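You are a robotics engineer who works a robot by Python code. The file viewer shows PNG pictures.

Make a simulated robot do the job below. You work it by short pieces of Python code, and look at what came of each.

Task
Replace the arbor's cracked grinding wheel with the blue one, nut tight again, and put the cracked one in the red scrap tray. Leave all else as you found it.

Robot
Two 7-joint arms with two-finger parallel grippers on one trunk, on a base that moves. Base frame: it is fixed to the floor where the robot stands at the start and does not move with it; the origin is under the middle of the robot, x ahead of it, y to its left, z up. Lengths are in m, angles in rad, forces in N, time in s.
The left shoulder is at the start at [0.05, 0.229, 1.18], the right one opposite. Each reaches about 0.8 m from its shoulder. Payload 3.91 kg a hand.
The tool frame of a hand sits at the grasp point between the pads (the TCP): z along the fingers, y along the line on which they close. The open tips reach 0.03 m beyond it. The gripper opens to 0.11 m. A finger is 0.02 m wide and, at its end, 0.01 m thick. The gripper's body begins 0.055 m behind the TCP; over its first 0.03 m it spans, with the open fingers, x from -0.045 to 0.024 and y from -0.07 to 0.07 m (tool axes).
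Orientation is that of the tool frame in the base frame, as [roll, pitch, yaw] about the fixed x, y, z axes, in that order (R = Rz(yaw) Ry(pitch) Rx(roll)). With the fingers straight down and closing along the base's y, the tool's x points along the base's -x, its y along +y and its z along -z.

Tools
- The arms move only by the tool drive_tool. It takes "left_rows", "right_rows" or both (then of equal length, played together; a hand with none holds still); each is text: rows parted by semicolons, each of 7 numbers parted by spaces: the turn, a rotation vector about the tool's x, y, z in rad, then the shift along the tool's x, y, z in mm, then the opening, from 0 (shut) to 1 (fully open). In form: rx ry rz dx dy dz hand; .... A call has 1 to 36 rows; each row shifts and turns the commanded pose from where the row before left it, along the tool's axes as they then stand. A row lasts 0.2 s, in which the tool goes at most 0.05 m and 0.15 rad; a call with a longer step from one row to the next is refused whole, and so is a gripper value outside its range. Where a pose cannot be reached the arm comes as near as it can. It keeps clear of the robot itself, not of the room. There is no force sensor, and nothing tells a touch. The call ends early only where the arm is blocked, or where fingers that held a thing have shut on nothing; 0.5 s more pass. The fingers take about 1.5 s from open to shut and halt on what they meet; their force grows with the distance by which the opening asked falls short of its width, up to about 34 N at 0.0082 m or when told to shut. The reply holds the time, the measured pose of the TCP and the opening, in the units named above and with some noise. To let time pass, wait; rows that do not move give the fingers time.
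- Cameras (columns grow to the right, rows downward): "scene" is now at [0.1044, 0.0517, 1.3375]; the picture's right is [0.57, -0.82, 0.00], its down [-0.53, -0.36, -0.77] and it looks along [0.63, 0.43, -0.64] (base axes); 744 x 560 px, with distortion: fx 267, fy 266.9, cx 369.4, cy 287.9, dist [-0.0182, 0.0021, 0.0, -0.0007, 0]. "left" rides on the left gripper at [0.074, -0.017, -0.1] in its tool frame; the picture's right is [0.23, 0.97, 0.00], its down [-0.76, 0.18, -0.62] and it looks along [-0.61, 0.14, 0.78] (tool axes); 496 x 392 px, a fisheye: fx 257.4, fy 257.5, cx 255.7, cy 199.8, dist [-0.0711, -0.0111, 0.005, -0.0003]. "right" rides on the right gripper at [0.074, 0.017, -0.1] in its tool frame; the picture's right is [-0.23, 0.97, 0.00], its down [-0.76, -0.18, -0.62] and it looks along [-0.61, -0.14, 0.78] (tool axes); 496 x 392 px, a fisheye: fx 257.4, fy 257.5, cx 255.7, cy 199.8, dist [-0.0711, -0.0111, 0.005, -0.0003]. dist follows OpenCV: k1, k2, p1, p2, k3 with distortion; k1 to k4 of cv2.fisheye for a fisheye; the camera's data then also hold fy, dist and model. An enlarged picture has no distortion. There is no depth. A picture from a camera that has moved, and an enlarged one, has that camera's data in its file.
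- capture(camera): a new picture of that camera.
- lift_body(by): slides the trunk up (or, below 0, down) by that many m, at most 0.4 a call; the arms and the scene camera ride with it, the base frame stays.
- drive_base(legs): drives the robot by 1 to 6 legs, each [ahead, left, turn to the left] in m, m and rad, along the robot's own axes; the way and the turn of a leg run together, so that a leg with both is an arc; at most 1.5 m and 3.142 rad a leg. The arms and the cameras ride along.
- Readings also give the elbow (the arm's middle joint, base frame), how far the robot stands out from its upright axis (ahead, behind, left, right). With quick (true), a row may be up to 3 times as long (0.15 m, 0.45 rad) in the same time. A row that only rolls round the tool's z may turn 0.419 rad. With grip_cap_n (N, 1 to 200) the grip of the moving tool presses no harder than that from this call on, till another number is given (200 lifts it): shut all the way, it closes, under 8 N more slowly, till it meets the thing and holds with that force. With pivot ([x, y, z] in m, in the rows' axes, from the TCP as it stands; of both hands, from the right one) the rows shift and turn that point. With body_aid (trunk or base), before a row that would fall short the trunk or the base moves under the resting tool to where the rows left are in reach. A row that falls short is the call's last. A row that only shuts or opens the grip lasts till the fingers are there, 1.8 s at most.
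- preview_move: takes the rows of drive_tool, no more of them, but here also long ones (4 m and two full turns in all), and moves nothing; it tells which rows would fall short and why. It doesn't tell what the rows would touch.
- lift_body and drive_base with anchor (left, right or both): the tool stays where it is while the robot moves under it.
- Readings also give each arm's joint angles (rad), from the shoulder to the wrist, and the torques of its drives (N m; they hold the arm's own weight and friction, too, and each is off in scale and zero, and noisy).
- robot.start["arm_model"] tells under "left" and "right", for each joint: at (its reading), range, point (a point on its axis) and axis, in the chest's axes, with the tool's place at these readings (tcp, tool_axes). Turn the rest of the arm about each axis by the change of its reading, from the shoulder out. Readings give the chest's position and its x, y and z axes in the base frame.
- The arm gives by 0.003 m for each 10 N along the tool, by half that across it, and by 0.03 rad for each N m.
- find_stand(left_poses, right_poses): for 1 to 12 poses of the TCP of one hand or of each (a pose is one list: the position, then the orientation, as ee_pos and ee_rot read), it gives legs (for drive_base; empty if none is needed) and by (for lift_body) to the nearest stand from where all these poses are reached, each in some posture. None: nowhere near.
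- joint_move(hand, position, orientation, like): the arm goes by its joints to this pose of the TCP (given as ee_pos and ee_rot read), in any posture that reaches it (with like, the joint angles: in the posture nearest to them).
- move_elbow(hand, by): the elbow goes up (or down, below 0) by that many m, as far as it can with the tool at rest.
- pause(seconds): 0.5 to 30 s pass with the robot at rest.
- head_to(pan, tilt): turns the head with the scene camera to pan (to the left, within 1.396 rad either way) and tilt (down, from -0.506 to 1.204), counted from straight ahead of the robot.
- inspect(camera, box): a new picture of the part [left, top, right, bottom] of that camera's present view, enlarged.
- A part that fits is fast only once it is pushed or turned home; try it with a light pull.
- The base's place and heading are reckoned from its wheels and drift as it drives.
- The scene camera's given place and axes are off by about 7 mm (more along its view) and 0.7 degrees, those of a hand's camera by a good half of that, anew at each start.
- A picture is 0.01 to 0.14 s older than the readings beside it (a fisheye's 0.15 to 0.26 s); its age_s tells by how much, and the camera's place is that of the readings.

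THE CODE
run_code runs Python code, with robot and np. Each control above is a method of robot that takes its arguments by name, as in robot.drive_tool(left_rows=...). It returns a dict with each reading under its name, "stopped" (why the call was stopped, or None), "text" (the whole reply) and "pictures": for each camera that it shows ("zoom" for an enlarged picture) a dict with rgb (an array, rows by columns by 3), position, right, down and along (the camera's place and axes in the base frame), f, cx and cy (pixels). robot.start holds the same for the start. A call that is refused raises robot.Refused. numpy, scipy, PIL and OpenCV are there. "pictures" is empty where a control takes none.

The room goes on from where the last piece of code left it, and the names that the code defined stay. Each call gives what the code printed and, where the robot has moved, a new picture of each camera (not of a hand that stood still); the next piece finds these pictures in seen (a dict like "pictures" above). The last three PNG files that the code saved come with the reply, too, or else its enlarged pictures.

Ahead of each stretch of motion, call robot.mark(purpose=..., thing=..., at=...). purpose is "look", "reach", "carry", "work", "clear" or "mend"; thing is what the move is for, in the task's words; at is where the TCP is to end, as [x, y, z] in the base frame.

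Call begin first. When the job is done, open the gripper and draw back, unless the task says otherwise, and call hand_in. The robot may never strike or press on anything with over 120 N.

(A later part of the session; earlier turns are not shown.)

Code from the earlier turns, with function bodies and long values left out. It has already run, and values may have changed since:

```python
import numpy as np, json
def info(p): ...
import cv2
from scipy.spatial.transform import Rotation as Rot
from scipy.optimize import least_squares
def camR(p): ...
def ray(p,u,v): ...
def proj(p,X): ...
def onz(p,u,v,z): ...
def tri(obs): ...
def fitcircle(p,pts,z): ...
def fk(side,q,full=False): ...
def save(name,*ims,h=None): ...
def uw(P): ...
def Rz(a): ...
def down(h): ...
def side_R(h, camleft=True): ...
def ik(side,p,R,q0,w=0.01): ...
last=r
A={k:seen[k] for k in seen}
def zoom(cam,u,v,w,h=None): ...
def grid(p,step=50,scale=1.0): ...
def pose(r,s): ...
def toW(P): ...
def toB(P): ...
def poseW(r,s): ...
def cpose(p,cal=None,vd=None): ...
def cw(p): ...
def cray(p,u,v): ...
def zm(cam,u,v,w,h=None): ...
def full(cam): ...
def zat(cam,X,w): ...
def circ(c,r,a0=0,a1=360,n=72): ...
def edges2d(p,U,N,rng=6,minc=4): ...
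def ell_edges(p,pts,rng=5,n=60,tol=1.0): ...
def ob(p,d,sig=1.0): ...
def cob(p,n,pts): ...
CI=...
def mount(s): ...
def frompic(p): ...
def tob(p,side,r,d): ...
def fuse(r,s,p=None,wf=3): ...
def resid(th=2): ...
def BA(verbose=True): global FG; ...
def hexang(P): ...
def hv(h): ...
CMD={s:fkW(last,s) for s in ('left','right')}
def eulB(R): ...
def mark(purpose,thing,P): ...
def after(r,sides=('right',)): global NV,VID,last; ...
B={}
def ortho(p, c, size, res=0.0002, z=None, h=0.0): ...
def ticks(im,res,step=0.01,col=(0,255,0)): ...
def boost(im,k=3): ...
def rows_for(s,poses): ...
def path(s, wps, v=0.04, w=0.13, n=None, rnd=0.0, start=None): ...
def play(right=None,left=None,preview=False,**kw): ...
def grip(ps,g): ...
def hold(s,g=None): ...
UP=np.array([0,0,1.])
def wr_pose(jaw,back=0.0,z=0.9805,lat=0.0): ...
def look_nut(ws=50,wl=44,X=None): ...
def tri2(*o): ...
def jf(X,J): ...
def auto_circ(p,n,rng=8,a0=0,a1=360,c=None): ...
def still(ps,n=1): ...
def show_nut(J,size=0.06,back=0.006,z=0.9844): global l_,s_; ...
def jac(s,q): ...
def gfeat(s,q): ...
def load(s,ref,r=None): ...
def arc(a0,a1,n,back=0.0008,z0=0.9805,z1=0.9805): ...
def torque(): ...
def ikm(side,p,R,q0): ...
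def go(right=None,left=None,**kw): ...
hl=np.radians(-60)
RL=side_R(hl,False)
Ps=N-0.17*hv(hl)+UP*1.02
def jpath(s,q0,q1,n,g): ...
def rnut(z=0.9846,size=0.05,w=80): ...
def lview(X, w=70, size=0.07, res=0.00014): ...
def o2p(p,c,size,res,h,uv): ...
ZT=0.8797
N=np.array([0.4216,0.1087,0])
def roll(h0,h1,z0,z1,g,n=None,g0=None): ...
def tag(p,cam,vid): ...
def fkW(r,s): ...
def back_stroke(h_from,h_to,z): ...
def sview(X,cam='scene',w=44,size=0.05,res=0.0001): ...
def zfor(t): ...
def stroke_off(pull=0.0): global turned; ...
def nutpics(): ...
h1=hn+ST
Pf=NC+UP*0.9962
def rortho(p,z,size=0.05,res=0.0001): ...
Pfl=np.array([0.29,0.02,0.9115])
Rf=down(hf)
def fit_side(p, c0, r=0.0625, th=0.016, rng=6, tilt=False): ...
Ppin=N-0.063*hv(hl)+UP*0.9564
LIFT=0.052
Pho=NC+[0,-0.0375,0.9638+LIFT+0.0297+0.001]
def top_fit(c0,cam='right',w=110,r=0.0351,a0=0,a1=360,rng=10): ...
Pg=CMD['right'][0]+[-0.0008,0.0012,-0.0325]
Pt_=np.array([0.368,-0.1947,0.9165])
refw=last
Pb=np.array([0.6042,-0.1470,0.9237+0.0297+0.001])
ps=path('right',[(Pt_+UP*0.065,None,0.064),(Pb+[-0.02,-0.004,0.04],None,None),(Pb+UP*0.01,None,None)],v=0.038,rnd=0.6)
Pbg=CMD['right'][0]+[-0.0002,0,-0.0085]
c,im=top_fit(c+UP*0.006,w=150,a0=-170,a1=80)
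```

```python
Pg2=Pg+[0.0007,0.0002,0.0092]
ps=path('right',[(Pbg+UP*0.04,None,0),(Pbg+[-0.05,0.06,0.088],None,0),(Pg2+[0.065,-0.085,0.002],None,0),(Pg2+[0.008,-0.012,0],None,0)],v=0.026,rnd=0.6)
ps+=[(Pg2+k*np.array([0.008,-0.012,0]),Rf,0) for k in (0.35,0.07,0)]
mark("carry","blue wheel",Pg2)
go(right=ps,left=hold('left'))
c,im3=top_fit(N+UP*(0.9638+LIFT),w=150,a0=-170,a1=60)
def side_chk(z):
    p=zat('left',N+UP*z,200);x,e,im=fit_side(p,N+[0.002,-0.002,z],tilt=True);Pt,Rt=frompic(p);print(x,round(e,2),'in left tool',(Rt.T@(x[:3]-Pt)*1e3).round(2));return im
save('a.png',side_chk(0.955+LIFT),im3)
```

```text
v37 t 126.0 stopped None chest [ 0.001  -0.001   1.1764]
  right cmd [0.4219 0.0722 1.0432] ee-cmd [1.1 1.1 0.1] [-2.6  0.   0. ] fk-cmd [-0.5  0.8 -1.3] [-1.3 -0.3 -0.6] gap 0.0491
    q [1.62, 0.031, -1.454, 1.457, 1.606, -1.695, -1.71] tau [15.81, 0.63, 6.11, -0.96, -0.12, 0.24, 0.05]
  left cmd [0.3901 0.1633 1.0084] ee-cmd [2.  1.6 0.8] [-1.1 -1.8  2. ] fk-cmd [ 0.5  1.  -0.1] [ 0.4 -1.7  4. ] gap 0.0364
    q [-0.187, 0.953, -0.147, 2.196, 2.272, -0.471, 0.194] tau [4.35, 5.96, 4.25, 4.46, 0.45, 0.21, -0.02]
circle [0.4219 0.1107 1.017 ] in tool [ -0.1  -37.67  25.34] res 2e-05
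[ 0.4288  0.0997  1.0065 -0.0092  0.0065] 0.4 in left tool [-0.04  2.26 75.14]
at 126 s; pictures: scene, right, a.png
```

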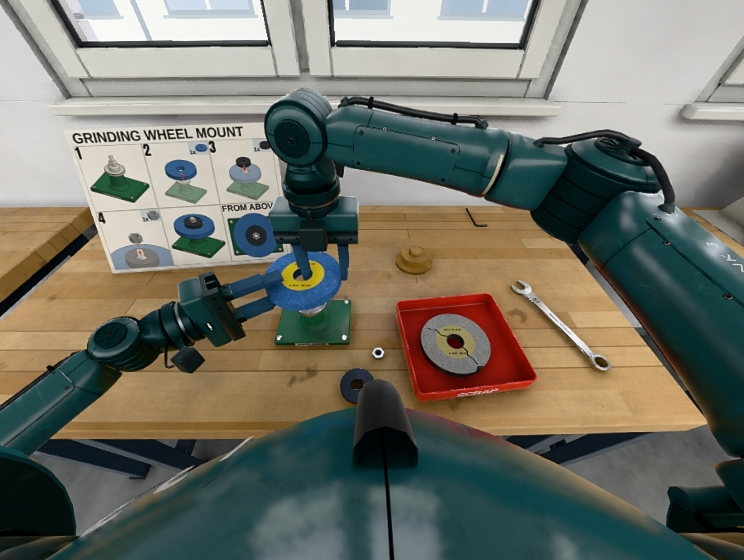

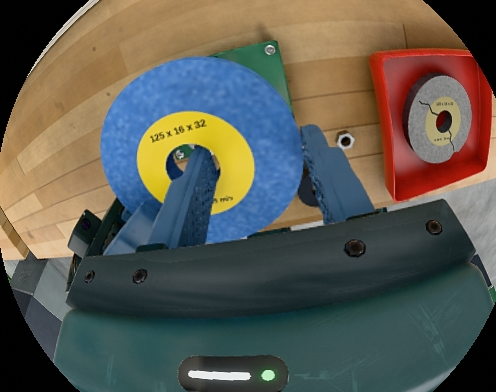

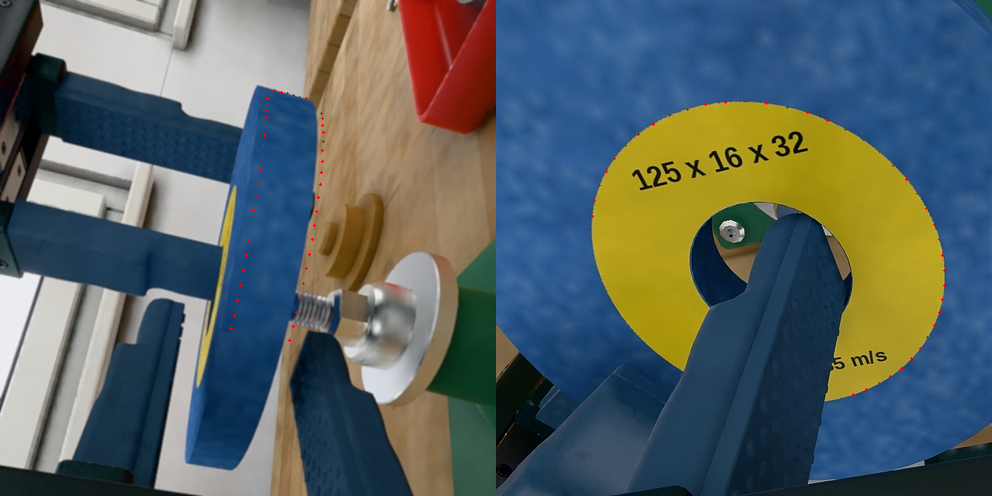

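```python
mark("reach","blue wheel",Ppin+UP*LIFT)
go(left=hold('left',0),right=hold('right'))
assert 0.0145<last['left_finger_gap']<0.0175
mark("clear","blue wheel",Pho+UP*0.02)
go(right=hold('right',0.064),left=hold('left'))
c,im3=top_fit(N+UP*(0.9648+LIFT),w=150,a0=-170,a1=60)
im=side_chk(0.9565+LIFT)
save('a.png',im,im3)
```

```text
v38 t 126.8 stopped None chest [ 0.001  -0.001   1.1764]
  right cmd [0.4219 0.0722 1.0432] ee-cmd [ 0.7  0.2 -1.8] [-2.6  0.   0. ] fk-cmd [-1.1  0.9 -1.3] [-1.4 -0.5  1.4] gap 0.0491
    q [1.62, 0.031, -1.454, 1.459, 1.606, -1.695, -1.71] tau [17.0, 0.34, 6.29, -1.29, 0.0, 0.21, 0.04]
  left cmd [0.3901 0.1633 1.0084] ee-cmd [2.1 1.5 1.2] [-2.9 -0.5  2. ] fk-cmd [ 0.4  1.  -0.5] [-1.  -0.8  1.8] gap 0.0161
    q [-0.187, 0.951, -0.147, 2.194, 2.274, -0.475, 0.192] tau [3.65, 5.74, 4.25, 3.6, 0.35, 0.04, -0.08]
v39 t 128.4 stopped None chest [ 0.0009 -0.0011  1.1764]
  right cmd [0.4219 0.0722 1.0432] ee-cmd [ 0.5  1.2 -0.4] [-2.6  0.   0. ] fk-cmd [-0.4  0.6 -0.9] [-2.1 -0.1 -1.4] gap 0.0643
    q [1.621, 0.031, -1.454, 1.456, 1.607, -1.696, -1.71] tau [14.93, 0.86, 5.02, -0.71, -0.06, 0.11, 0.03]
  left cmd [0.3901 0.1633 1.0084] ee-cmd [1.3 1.1 0.9] [7.2 1.9 5. ] fk-cmd [-0.4  0.5 -0.7] [7.  2.9 3.8] gap 0.0161
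    q [-0.187, 0.963, -0.152, 2.201, 2.267, -0.463, 0.202] tau [5.55, 6.19, 5.32, 6.1, 0.89, 0.39, 0.01]
circle [0.4217 0.1108 1.0141] in tool [ -0.28 -37.83  28.38] res 3e-05
[0.4235 0.1068 1.0069 0.0062 0.0085] 0.14 in left tool [ 0.11  0.63 66.1 ]
at 128 s; pictures: scene, right, left, a.png
```

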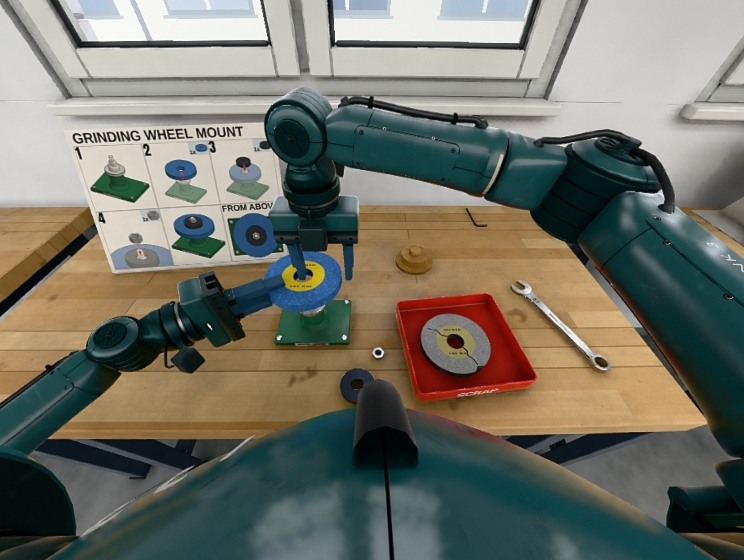

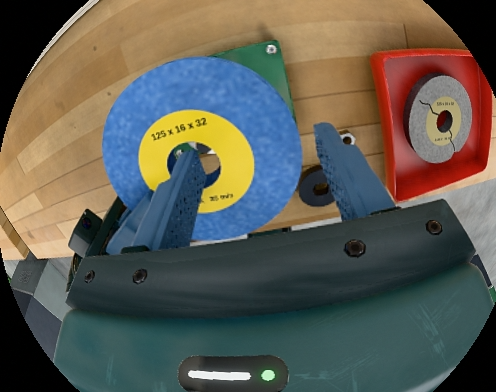

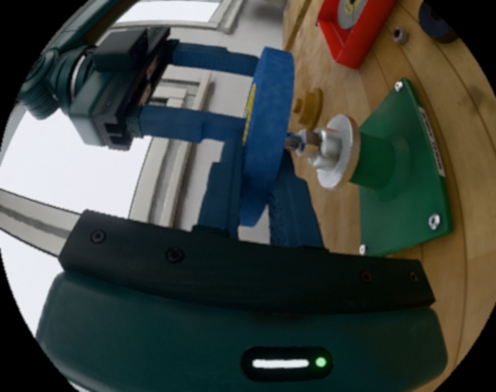

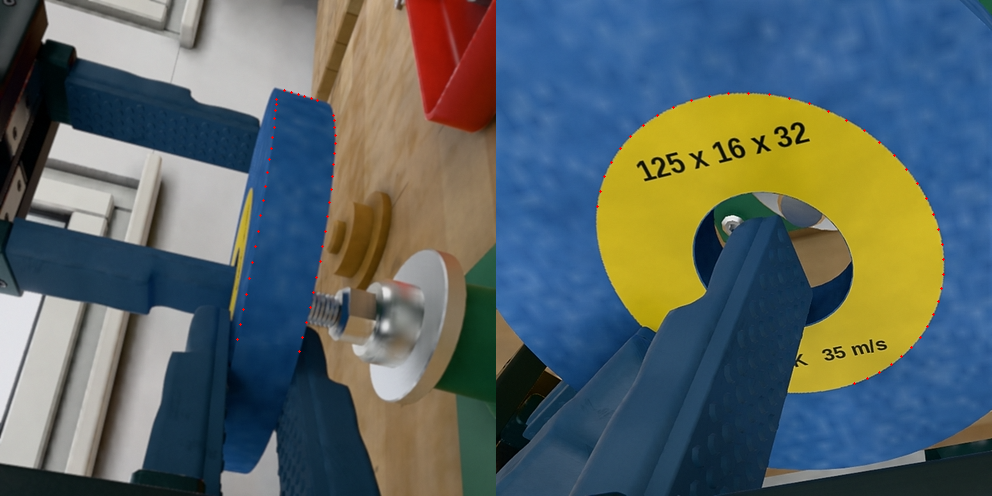

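```python
RL2=Rot.from_rotvec([-0.007,-0.004,0]).as_matrix()@RL
D=np.array([-0.0003,-0.0008,0])
mark("carry","blue wheel",Ppin)
go(left=[(Ppin+D+UP*z,RL2,0) for z in (0.046,0.035,0.025,0.0205,0.019,0.019)],right=hold('right'))
refL=last
c,im3=top_fit(N+UP*(0.9638+0.018),w=130,a0=-170,a1=60)
im=side_chk(0.9555+0.018)
p=zat('right',N+UP*0.985,50)
save('a.png',im,im3,ticks(ortho(p,[c[0],c[1],0.9897],0.05,0.0001),0.0001,0.005))
save('b.png',*[ticks(ortho(q,[c[0],c[1],0.9897],0.05,0.0001),0.0001,0.005) for q in (B['top0'],zat('scene',N+UP*0.985,44))])
```

```text
v40 t 129.7 stopped None chest [ 0.0009 -0.001   1.1764]
  right cmd [0.4219 0.0722 1.0432] ee-cmd [ 0.5  1.4 -0.4] [-2.6  0.   0. ] fk-cmd [-0.4  0.6 -0.9] [-2.1 -0.1 -1.4] gap 0.0643
    q [1.621, 0.031, -1.454, 1.456, 1.607, -1.696, -1.71] tau [14.98, 0.88, 5.48, -0.96, -0.03, 0.16, 0.04]
  left cmd [0.3898 0.1625 0.9754] ee-cmd [0.9 0.3 0.4] [2.8 1.6 5. ] fk-cmd [ 0.3  0.8 -0.9] [4.4 2.8 2.7] gap 0.0161
    q [-0.215, 0.859, -0.162, 2.122, 2.258, -0.538, 0.099] tau [5.89, 5.86, 5.17, 6.61, 1.06, 0.29, 0.07]
circle [0.4214 0.109  0.9837] in tool [ -0.62 -36.08  58.85] res 1e-05
[ 0.4232  0.1064  0.9747 -0.0052  0.0012] 0.19 in left tool [ 0.14  0.38 65.51]
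at 130 s; pictures: scene, left, a.png, b.png
```

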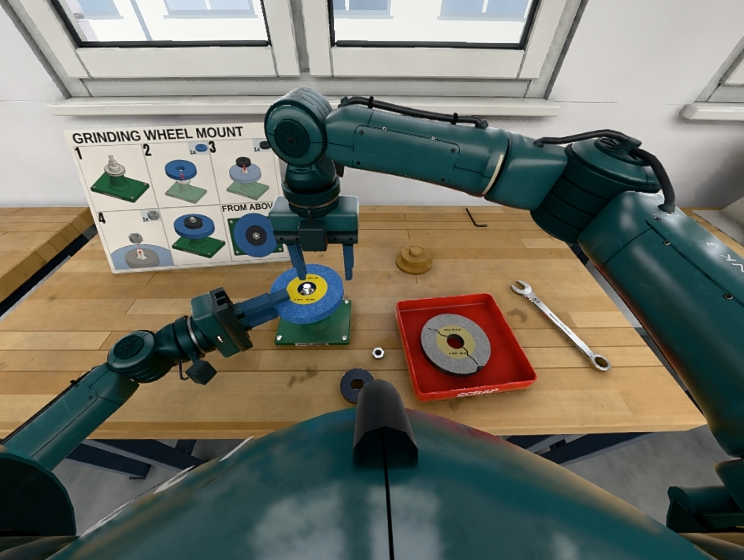

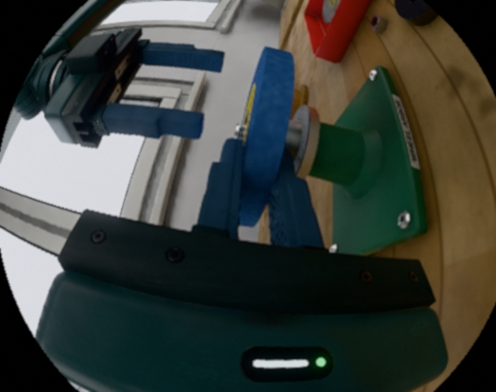

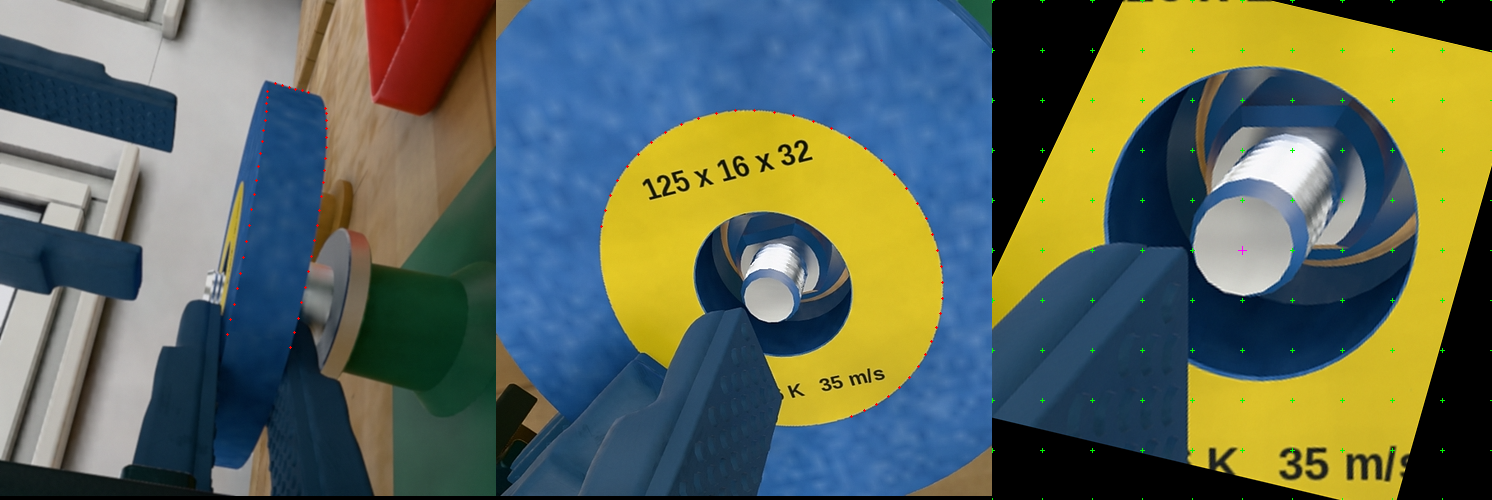

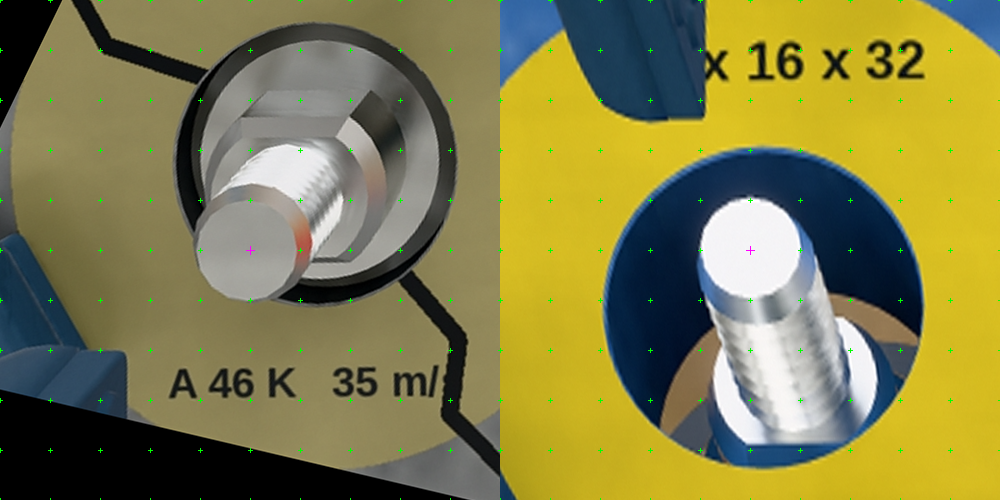

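```python
D=D+[0.0004,-0.0004,0]
mark("work","blue wheel",Ppin+D)
go(left=[(Ppin+D+UP*z,RL2,0) for z in (0.0165,0.0135,0.011,0.009)],right=hold('right'));load('left',refL)
c,im3=top_fit(N+UP*(0.9638+0.0095),w=130,a0=-170,a1=60)
if c[2]<0.9755:
    go(left=[(Ppin+D+UP*z,R,0) for z,R in ((0.005,RL2),(0.0015,RL2),(-0.0005,RL),(-0.0005,RL))],right=hold('right'));load('left',refL)
    c,im3=top_fit(N+UP*(0.9638),w=130,a0=-170,a1=60)
save('a.png',side_chk(c[2]-0.008),im3,zat('right',N+UP*0.9638,70))
```

```text
v41 t 130.8 stopped None chest [ 0.0011 -0.001   1.1764]
  right cmd [0.4219 0.0722 1.0432] ee-cmd [ 0.7  1.3 -0.5] [-2.6  0.   0. ] fk-cmd [-0.4  0.6 -0.9] [-2.1 -0.1 -1.4] gap 0.0643
    q [1.621, 0.031, -1.454, 1.456, 1.607, -1.696, -1.71] tau [14.38, 0.55, 5.0, -0.62, -0.1, 0.16, 0.0]
  left cmd [0.3902 0.1621 0.9654] ee-cmd [1.7 0.8 1. ] [2.  1.1 5. ] fk-cmd [-0.   1.   0.4] [2.9 0.9 4.8] gap 0.0161
    q [-0.222, 0.833, -0.164, 2.101, 2.255, -0.555, 0.072] tau [5.22, 5.44, 4.79, 6.35, 1.1, -0.02, 0.03]
  hand pushes with [-0.6  1.3 -2.2] N [-0.44 -0.31 -0.33] Nm
circle [0.4213 0.1094 0.975 ] in tool [ -0.8  -36.5   67.47] res 1e-05
v42 t 131.8 stopped None chest [ 0.0011 -0.0008  1.1764]
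  right cmd [0.4219 0.0722 1.0432] ee-cmd [ 0.7  1.5 -0.5] [-2.6  0.   0. ] fk-cmd [-0.4  0.6 -0.9] [-2.1 -0.1 -1.4] gap 0.0643
    q [1.621, 0.031, -1.454, 1.456, 1.607, -1.696, -1.71] tau [14.74, 0.71, 5.08, -0.98, -0.01, 0.14, -0.01]
  left cmd [0.3902 0.1621 0.9559] ee-cmd [ 0.9  0.4 -1.2] [ 0.7 -0.8  7. ] fk-cmd [-0.4 -0.1 -0.3] [ 3.4 -0.5  5.1] gap 0.0161
    q [-0.225, 0.817, -0.175, 2.082, 2.246, -0.564, 0.052] tau [4.64, 4.99, 4.33, 6.93, 1.02, -0.23, 0.02]
  hand pushes with [-2.8  0.1 -1.8] N [-0.29 -0.24 -0.04] Nm
circle [0.4218 0.1088 0.9639] in tool [ -0.32 -35.86  78.61] res 0.0
[ 0.4226  0.1061  0.9554 -0.0022 -0.006 ] 0.24 in left tool [ 0.16 -0.2  64.76]
at 132 s; pictures: scene, left, a.png
```

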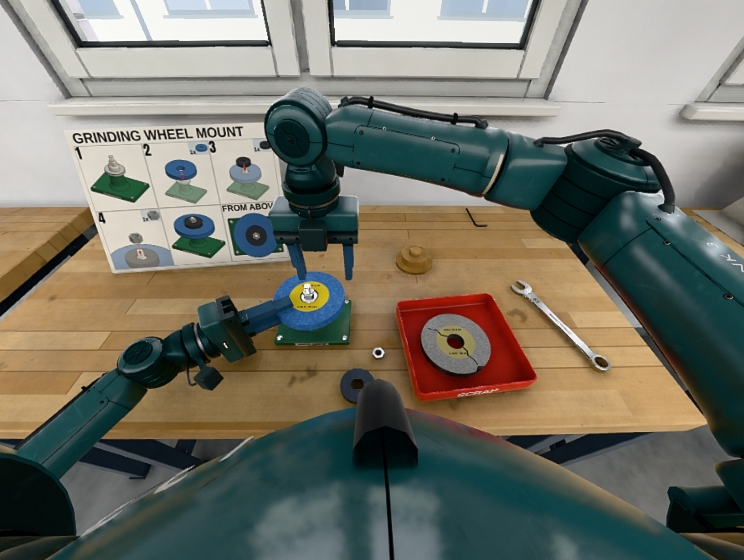

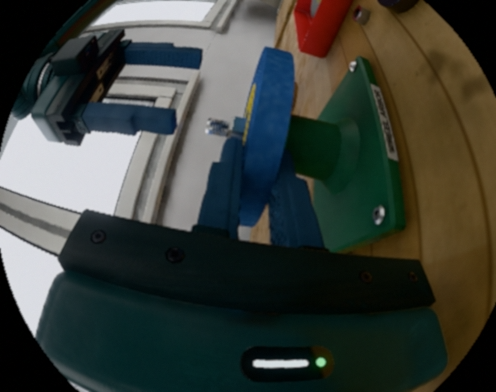

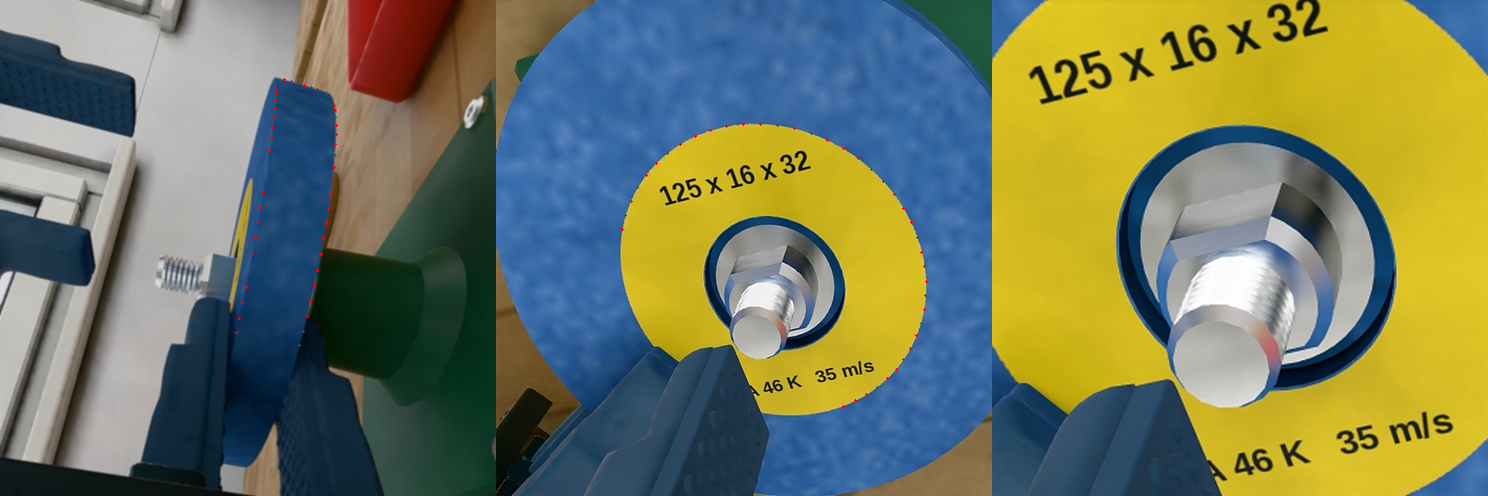

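```python
mark("clear","blue wheel",Ps)
go(left=hold('left',0.038),right=hold('right'))
c,im3=top_fit(N+UP*(0.9638),w=130,a0=-170,a1=60)
cf,imf=top_fit(np.array([0.29,0.021,ZT+0.0118]),cam='scene',w=60,r=0.0284,a0=0,a1=200,rng=20)
assert abs(c[2]-0.9638)<0.0008
pl=path('left',[(N-0.115*hv(hl)+UP*0.9564,RL,0.038),(Ps,RL,0.04)],v=0.016,rnd=0.5)
Pfg=Pfl+[0,0,0.0003]
pr=path('right',[(CMD['right'][0]+[-0.04,-0.025,0.0],None,0.068),(Pfl+[0.005,0,0.10],None,0.075),(Pfl+UP*0.015,None,None)],v=0.033,rnd=0.7)+[(Pfg+UP*0.004,Rf,0.075),(Pfg,Rf,0.072)]
pl+=[pl[-1]]*(len(pr)-len(pl));pr+=[pr[-1]]*(len(pl)-len(pr))
mark("reach","flange",Pfg)
go(right=grip(pr,0),left=pl)
Pt,Rt=fuse(last,'right');X=Pt+Rt@np.array([0,0,0.0188])
p=zat('right',X,140)
Pt0,Rt0=frompic(B['fl0w']);print('ref flange top in tool',Pt0[2]-0.9756)
c1,im1=top_fit(X,w=140,r=0.0284,a0=-60,a1=300,rng=6)
save('a.png',im1,rortho(p,c1[2],0.07,0.00014),rortho(B['fl0w'],0.9756,0.07,0.00014))
```

```text
v43 t 133.1 stopped None chest [ 0.0007 -0.0011  1.1764]
  right cmd [0.4219 0.0722 1.0432] ee-cmd [ 0.3  1.2 -0.4] [-2.6  0.   0. ] fk-cmd [-0.4  0.6 -0.9] [-2.1 -0.1 -1.4] gap 0.0643
    q [1.621, 0.031, -1.454, 1.456, 1.607, -1.696, -1.71] tau [14.96, 1.06, 4.85, -0.82, -0.04, 0.08, 0.04]
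  left cmd [0.3902 0.1621 0.9559] ee-cmd [ 1.1  0.5 -1.2] [ 1.5 -0.3 -2. ] fk-cmd [0.5 0.2 0.1] [ 0.7 -0.6 -1.9] gap 0.0377
    q [-0.218, 0.815, -0.175, 2.075, 2.25, -0.576, 0.052] tau [4.03, 5.08, 4.03, 5.04, 0.58, 0.0, 0.0]
circle [0.4216 0.1088 0.9633] in tool [ -0.37 -35.95  79.2 ] res 0.0
circle [0.2898 0.0212 0.8935] in tool [289.78  21.19 893.52] res 7e-05
v44 t 136.5 stopped None chest [ 0.0001 -0.001   1.1809]
  right cmd [0.29   0.02   0.9118] ee-cmd [-0.4  1.2 -2. ] [-0.6  2.   0. ] fk-cmd [-0.7  0.5 -1.1] [-0.7  3.4  0.2] gap 0.0573
    q [1.382, 0.206, -1.686, 2.032, 1.34, -1.517, -1.299] tau [11.55, 0.41, 4.77, 0.51, -0.09, 0.17, -0.04]
  left cmd [0.3369 0.2562 1.02  ] ee-cmd [ 0.9 -1.3  0.4] [-4.3 -0.2 -1. ] fk-cmd [ 1.  -0.3  1.1] [-4.2  1.1 -0.5] gap 0.041
    q [-0.67, 0.892, 0.431, 2.187, 2.496, -0.81, 0.044] tau [1.76, 5.88, 4.32, 4.18, 0.77, 0.06, 0.0]
ref flange top in tool 0.018753617963797597
circle [0.2903 0.0208 0.892 ] in tool [ 0.92 -0.07 18.48] res 0.0001
at 137 s; pictures: scene, right, left, a.png
```

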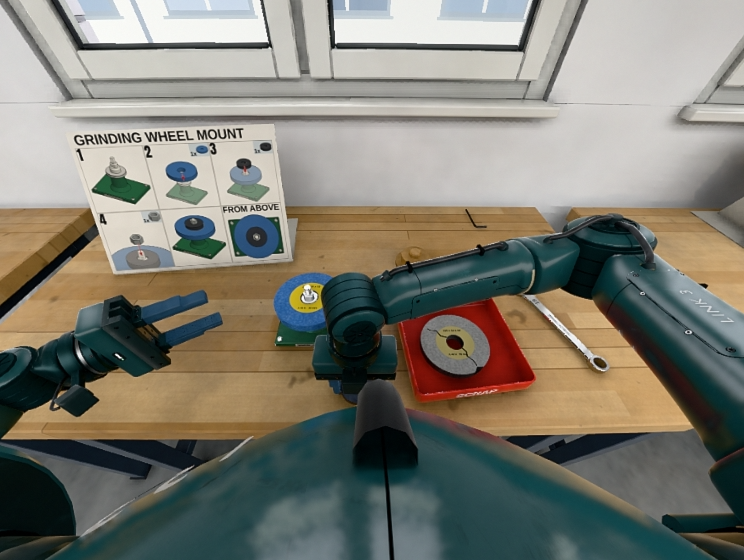

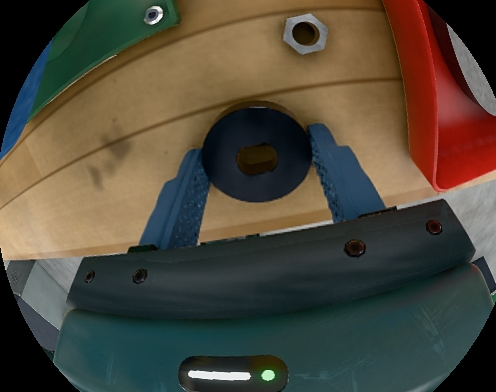

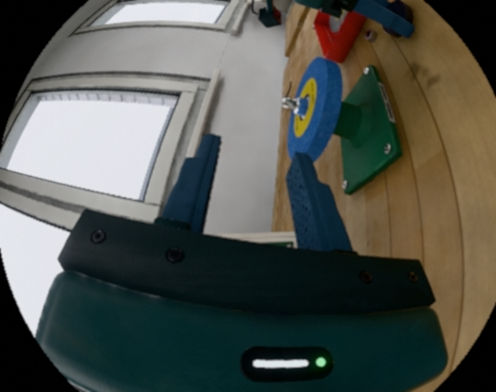

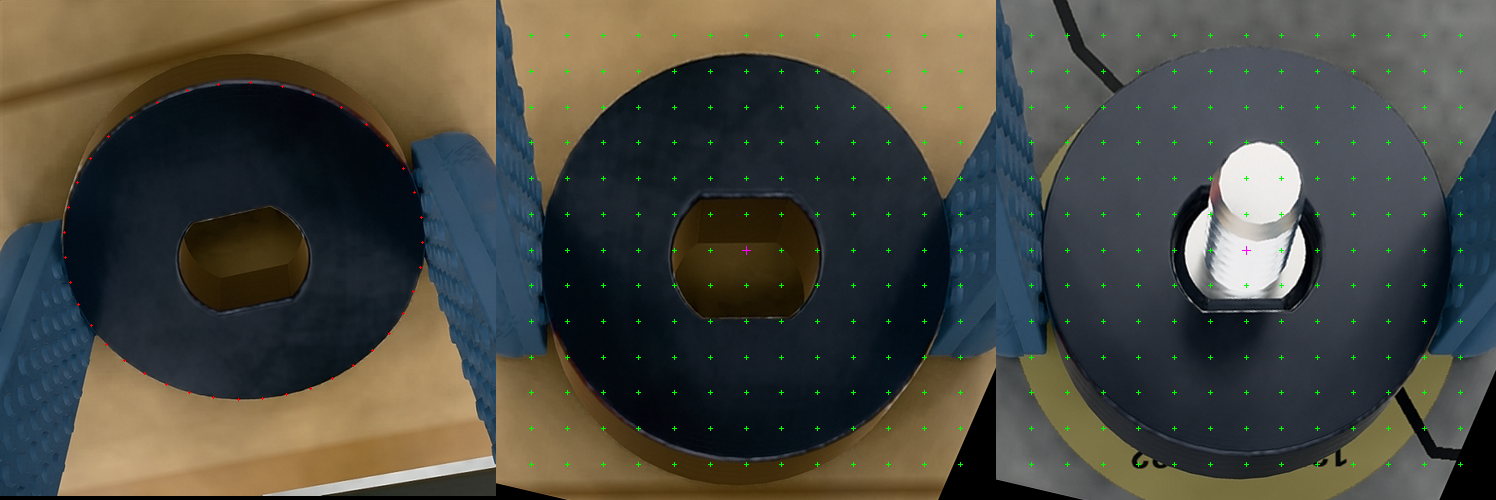

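```python
Pf2=Pf+[-0.001,0,-0.0003]
ps=path('right',[(Pfl*[1,1,0]+UP*1.025,None,0),(Pf2+[-0.02,-0.013,0.05],None,0),(Pf2+UP*0.04,None,0),(Pf2+UP*0.031,None,0)],v=0.032,rnd=0.5)+[(Pf2+UP*z,Rf,0) for z in (0.024,0.018,0.0148,0.014,0.014)]
mark("carry","flange",Pf2)
go(right=ps);reff=last
def fl_chk():
    Pt,Rt=fuse(last,'right');X=Pt+Rt@np.array([0,0,0.0185]);p=zat('right',X,70);print('flange top',X)
    save('a.png',rortho(p,frompic(p)[0][2]-0.0185),lview(N+UP*0.975,90,0.1,0.0002))
fl_chk()
```

```text
v45 t 139.6 stopped None chest [ 0.0002 -0.001   1.1805]
  right cmd [0.421  0.1083 1.0099] ee-cmd [ 0.2 -0.9 -3.3] [-0.6  3.   1. ] fk-cmd [-0.4  0.3 -1. ] [-1.3  1.7  2.3] gap 0.0573
    q [1.573, -0.079, -1.515, 1.346, 1.562, -1.627, -1.719] tau [15.12, 0.66, 5.53, -0.43, -0.03, 0.18, 0.0]
flange top [0.4207 0.1083 0.9898]
at 140 s; pictures: scene, right, a.png
```

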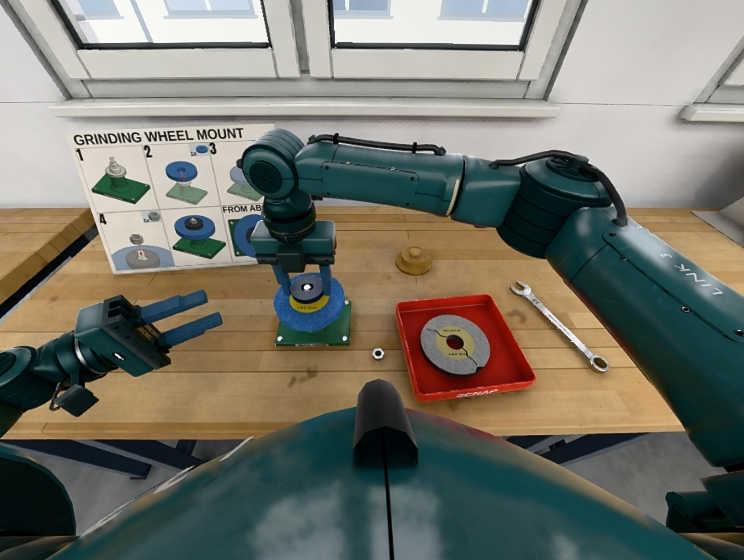

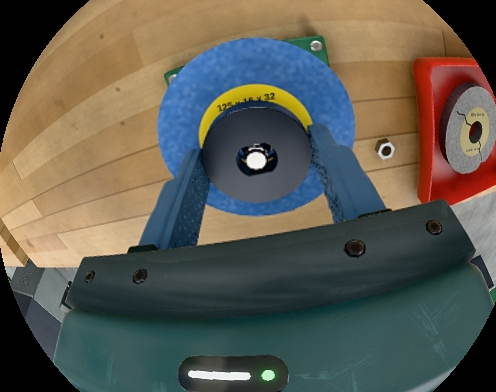

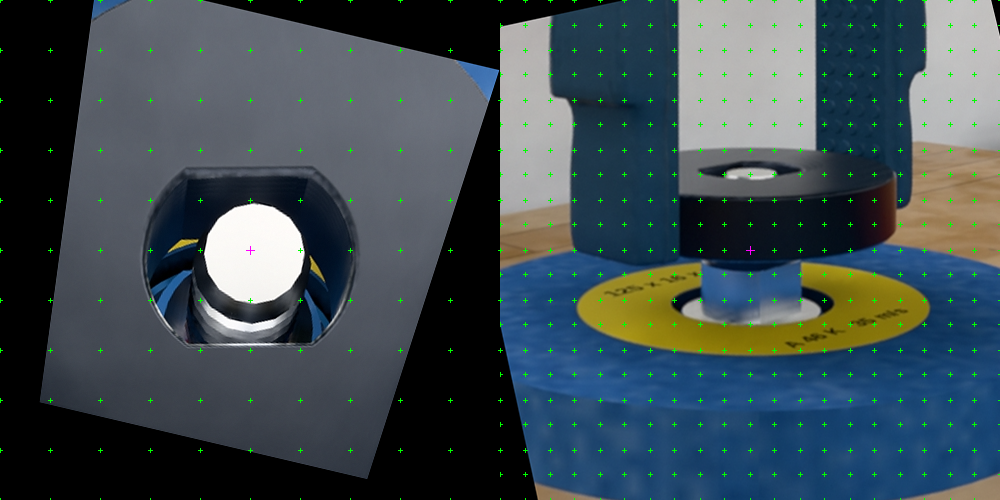

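```python
Pf2=Pf2+[-0.0005,0.0004,0]
mark("work","flange",Pf2)
go(right=[(Pf2+UP*z,Rf,0) for z in (0.012,0.009,0.006,0.004)]);F=load('right',reff)
if F[2]>-7 and fkW(last,'right')[0][2]-CMD['right'][0][2]<0.0012:
    go(right=[(Pf2+UP*z,Rf,0) for z in (0.0005,-0.002,-0.0025)]);load('right',reff)
fl_chk()
```

```text
v46 t 140.8 stopped None chest [ 0.0002 -0.001   1.1805]
  right cmd [0.4205 0.1087 0.9999] ee-cmd [ 0.5  0.2 -3. ] [-1.6  2.   1. ] fk-cmd [-0.2  0.1 -2.1] [-1.7  2.9  0.6] gap 0.0573
    q [1.553, -0.079, -1.527, 1.347, 1.546, -1.613, -1.717] tau [14.66, 0.45, 5.64, -0.43, -0.1, 0.18, 0.02]
  hand pushes with [ 0.3  0.5 -0.3] N [-0.09  0.01 -0.02] Nm
v47 t 141.6 stopped None chest [-0.0002 -0.0011  1.1806]
  right cmd [0.4205 0.1087 0.9934] ee-cmd [ 0.2 -0.3  0.6] [0.6 0.  1. ] fk-cmd [0.  0.5 0.7] [0.2 1.6 0.4] gap 0.0573
    q [1.546, -0.079, -1.531, 1.347, 1.539, -1.606, -1.717] tau [13.0, -0.09, 3.82, -0.98, -0.13, 0.24, 0.04]
  hand pushes with [ 2.8  4.3 -5.7] N [-0.77  0.44 -0.04] Nm
flange top [0.4205 0.109  0.9756]
at 142 s; pictures: scene, right, a.png
```

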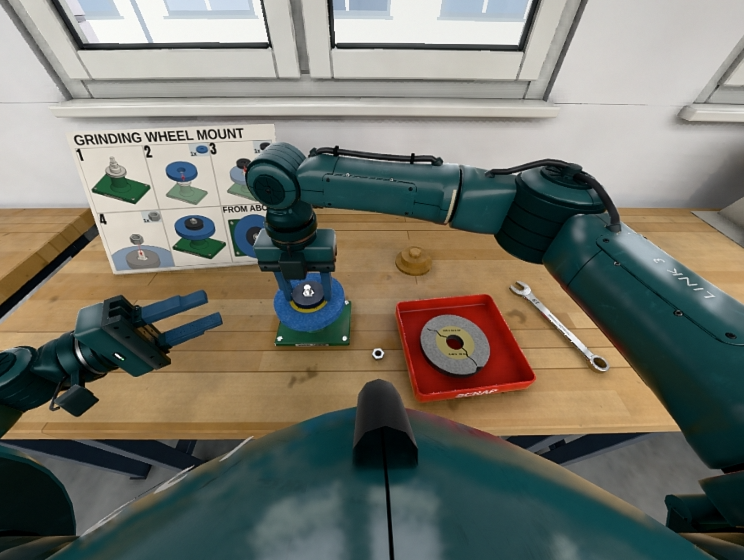

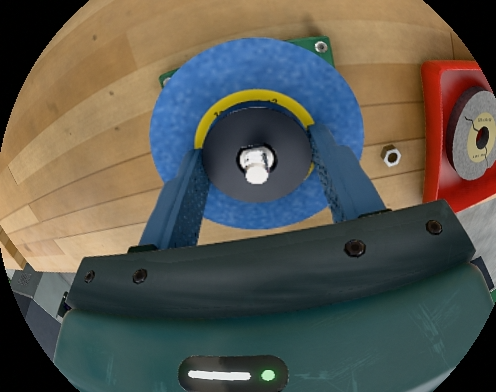

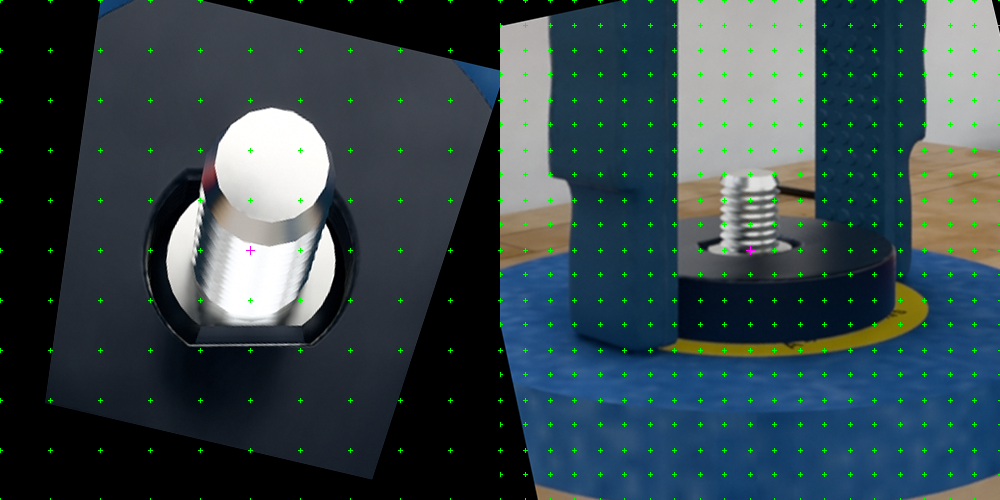

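```python
def hex_fit(p,c,ang,rng=8,free_z=False,skip=()):
    x=np.r_[c,ang];q=cw(p)
    def model(x):
        X=[];X2=[]
        for k in range(6):
            if k in skip: continue
            a=x[3]+k*np.pi/3+np.pi/6
            for t in np.linspace(-0.004,0.004,7): P=x[:3]+0.0095*hv(a)+t*hv(a+np.pi/2);X.append(P);X2.append(P+1e-4*hv(a))
        U=proj(q,X);Nn=proj(q,X2)-U;return U,Nn/np.linalg.norm(Nn,axis=1)[:,None]
    for rg in (rng,rng/2,3):
        U,Nn=model(x);E=[edges2d(p,[u],[n],rg,3) for u,n in zip(U,Nn)];ok=np.array([len(e)>0 for e in E]);E=np.array([e[0] for e in E if len(e)])
        s=least_squares(lambda y:np.r_[((model(y)[0][ok]-E)*Nn[ok]).sum(1),(y[2]-c[2])*(1 if free_z else 1e6)],x,loss='soft_l1',f_scale=0.7,x_scale=[.001,.001,.001,.1]);x=s.x
    im=p['rgb'].copy()
    for u in model(x)[0]: cv2.circle(im,tuple(np.round(u).astype(int).tolist()),1,(255,0,0),-1)
    print('hex',x[:3],round(np.degrees(x[3]),1),'res',np.median(np.abs(s.fun)).round(2));return x,im
xn,imn=hex_fit(zat('scene',np.array([0.35,-0.015,0.89]),40),np.array([0.35,-0.0155,0.8897]),h1,14)
xn2,imn2=hex_fit(B['nutdown'],np.array([0.35,-0.0155,0.8897]),h1,14)
assert np.linalg.norm(xn[:2]-[0.35,-0.015])<0.003 and abs(xn[3]-h1)<0.06
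mark("clear","flange",Pf2+UP*0.04)
Png=np.array([0.35,-0.015,0.9119]);Rn=down(h1)
ps=[(Pf2-UP*0.0005,Rf,0.072)]*2
go(right=hold('right',0.071))
mark("reach","nut",Png)
ps=path('right',[(Pf2+UP*0.04,None,0.071),(Pf2+[-0.025,-0.045,0.045],down(np.radians(195)),0.06),(Png+[0.003,0.004,0.10],Rn,0.04),(Png+UP*0.015,None,0.034)],v=0.034,rnd=0.6)+[(Png+UP*0.004,Rn,0.033),(Png,Rn,0.031)]
go(right=grip(ps,0))
Pt,Rt=fuse(last,'right');p=zat('right',np.array([0.35,-0.0155,0.8897]),70)
xg,img=hex_fit(p,np.array([0.35,-0.0155,0.8897]),h1,14,True,skip=(1,4));Pt,Rt=frompic(p);print('in tool',(Rt.T@(xg[:3]-Pt)*1e3).round(2))
save('a.png',imn,img,rortho(p,0.8897))
```

```text
hex [ 0.35   -0.015   0.8897] 218.3 res 0.23
hex [ 0.3501 -0.0154  0.8897] 218.4 res 0.22
v48 t 142.2 stopped None chest [-0.0002 -0.0009  1.1805]
  right cmd [0.4205 0.1087 0.9934] ee-cmd [0.  0.3 0.6] [0.6 0.  2. ] fk-cmd [-0.1  0.9  0.6] [0.1 0.6 1.4] gap 0.0711
    q [1.546, -0.08, -1.531, 1.347, 1.538, -1.606, -1.717] tau [13.23, 0.13, 3.29, -0.75, -0.03, -0.08, -0.06]
v49 t 145.4 stopped None chest [ 0.0001 -0.001   1.1805]
  right cmd [ 0.35   -0.015   0.9119] ee-cmd [ 0.7  1.  -2.6] [-3.6  3.5  0. ] fk-cmd [ 0.   0.8 -1.3] [-3.4  1.9 -1.9] gap 0.0182
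    q [1.372, 0.34, -1.634, 1.939, 1.351, -1.522, -2.201] tau [13.09, -0.1, 4.96, 0.31, -0.06, 0.08, 0.0]
hex [ 0.3499 -0.0146  0.8898] 218.3 res 0.08
in tool [-0.49  0.03 20.43]
at 145 s; pictures: scene, right, a.png
```

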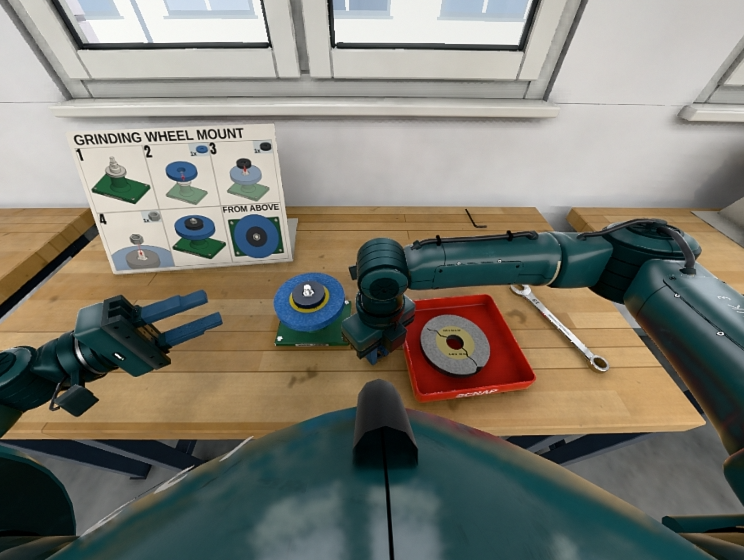

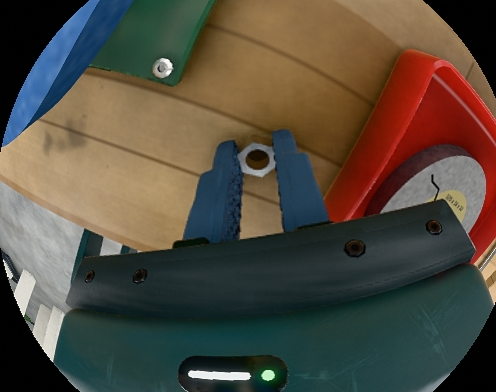

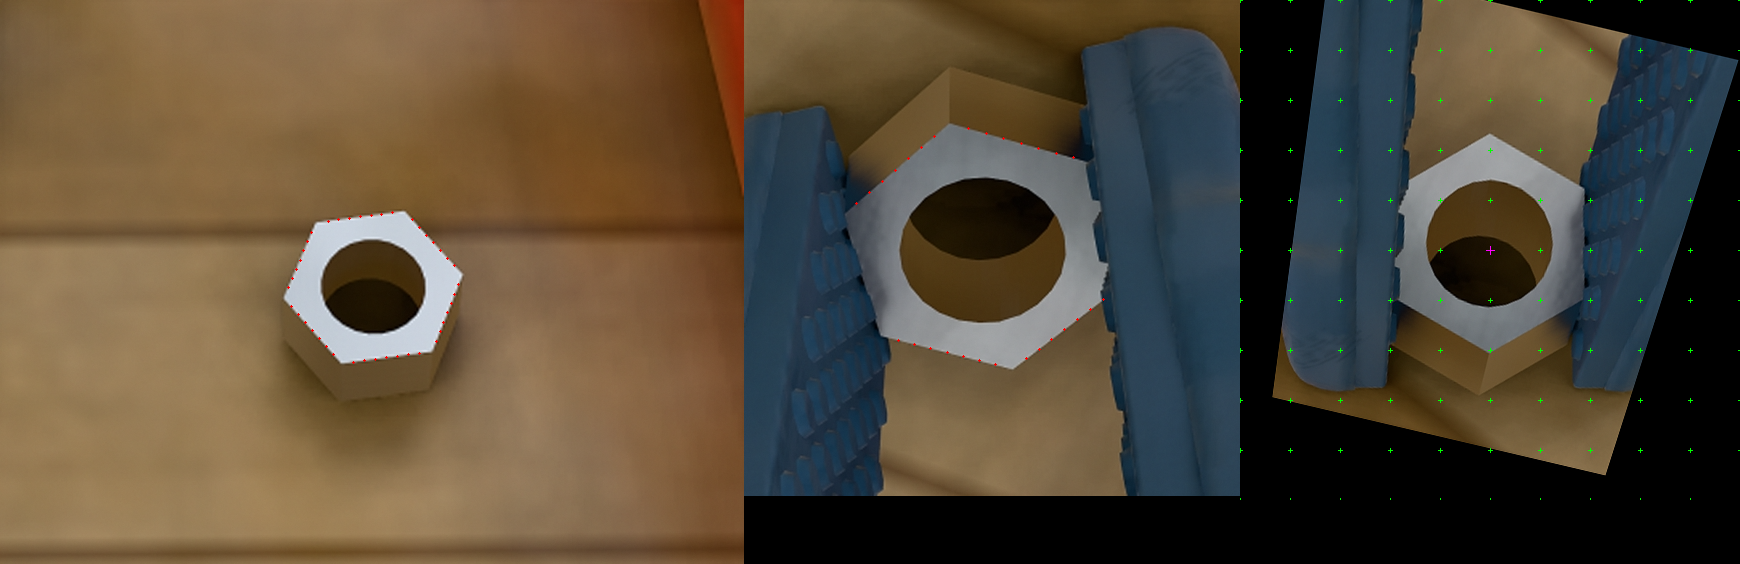

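```python
NC=np.array([0.4215,0.1086,0]);NP=NC+0.0005*hv(np.radians(38.5))
ps=path('right',[(Png*[1,1,0]+UP*1.02,None,0),(NP+[-0.012,-0.02,1.04],None,0),(NP+UP*1.031,None,0)],v=0.033,rnd=0.5)+[(NP+UP*z,Rn,0) for z in (1.026,1.0235,1.023,1.023)]
mark("carry","nut",NP+UP*1.0135)
go(right=ps);refn=last
def nut_chk():
    Pt,Rt=fuse(last,'right');X=Pt+Rt@np.array([0,0,0.0204]);p=zat('right',X,80);print('nut top by hand',X)
    save('a.png',rortho(p,frompic(p)[0][2]-0.0204),lview(N+UP*0.985),zat('scene',N+UP*0.988,44))
nut_chk()
c1,im1=top_fit(N+UP*0.9638,w=150,a0=-30,a1=110)
```

```text
v50 t 148.1 stopped None chest [ 0.0001 -0.001   1.181 ]
  right cmd [0.4219 0.1089 1.023 ] ee-cmd [ 1.5  0.4 -1.9] [-3.6  3.5  1. ] fk-cmd [ 0.4  0.3 -1.2] [-3.1  1.6 -1. ] gap 0.0181
    q [1.576, -0.086, -1.478, 1.332, 1.555, -1.665, -2.395] tau [14.4, 0.81, 5.06, -0.26, -0.02, 0.15, 0.01]
nut top by hand [0.4225 0.1092 1.0012]
circle [0.4214 0.1085 0.9644] in tool [-1.3  -0.23 57.38] res 0.0
at 148 s; pictures: scene, right, a.png
```

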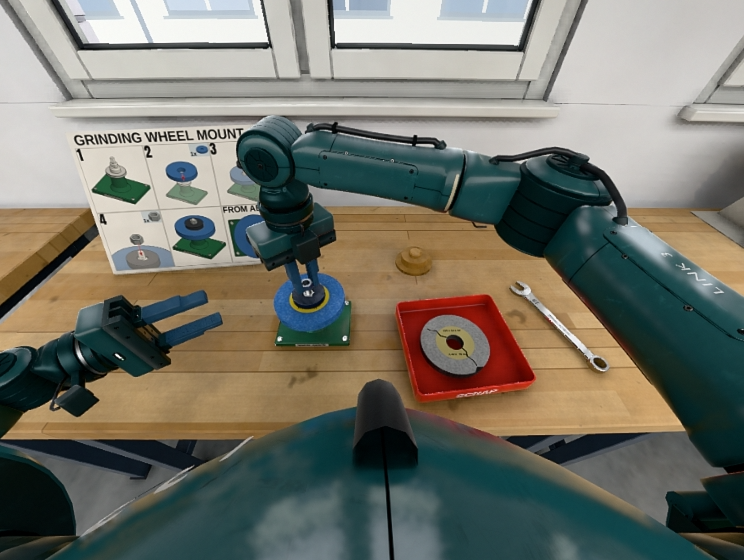

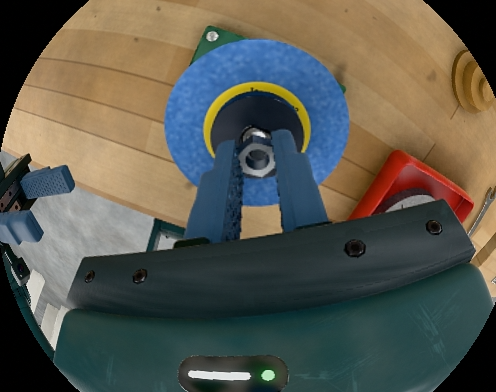

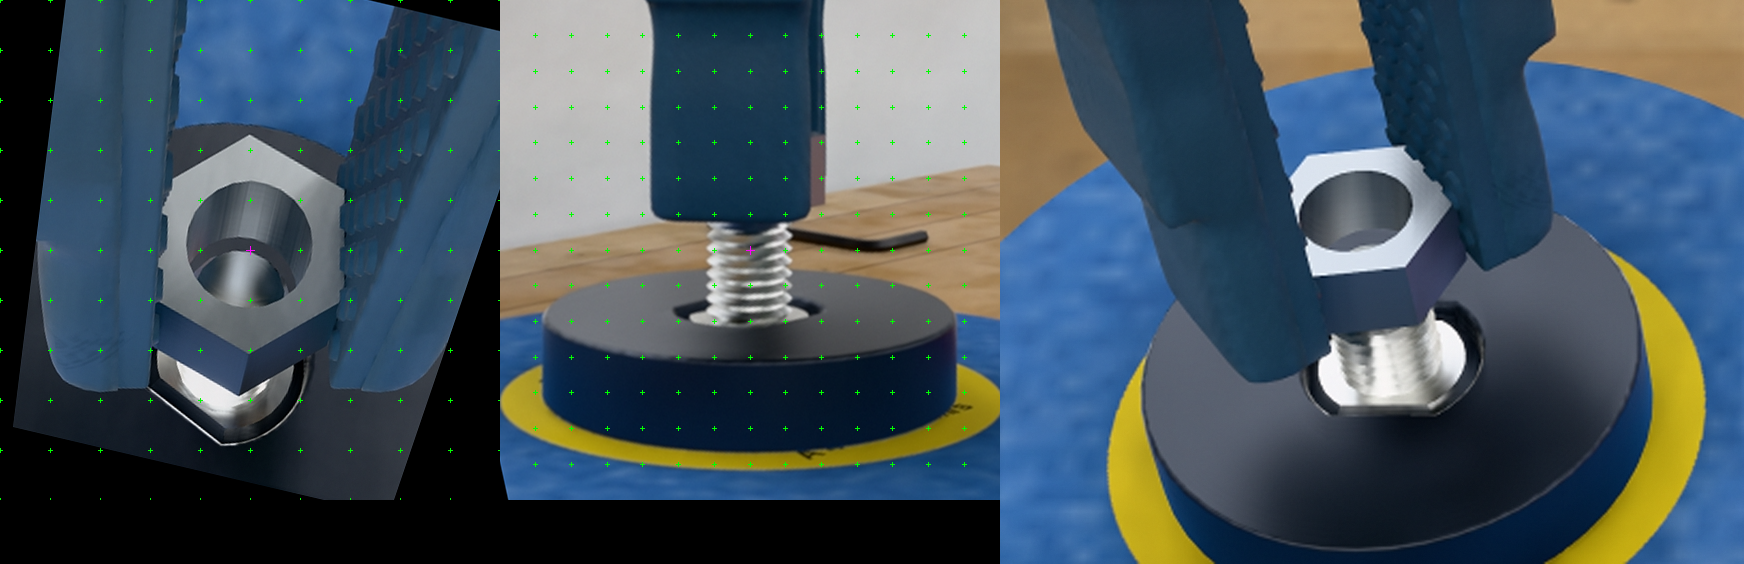

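```python
NP=NC+0.0001*hv(np.radians(38.5))
mark("work","nut",NP+UP*1.0132)
go(right=[(NP+UP*z,Rn,0) for z in (1.0215,1.019,1.016,1.0138,1.0132)]);load('right',refn);nut_chk()
```

```text
v51 t 149.2 stopped None chest [-0.0001 -0.0008  1.1811]
  right cmd [0.4216 0.1087 1.0132] ee-cmd [ 0.8 -0.   0. ] [1.9 0.2 1. ] fk-cmd [-0.1  0.7  0.8] [-1.9  0.6  1. ] gap 0.0181
    q [1.562, -0.084, -1.487, 1.339, 1.543, -1.653, -2.393] tau [12.07, 0.86, 3.5, -0.77, 0.05, -0.14, -0.06]
  hand pushes with [ 2.2  1.4 -4.8] N [-0.53  0.54  0.07] Nm
nut top by hand [0.4217 0.1092 0.9934]
at 149 s; pictures: scene, right, a.png
```

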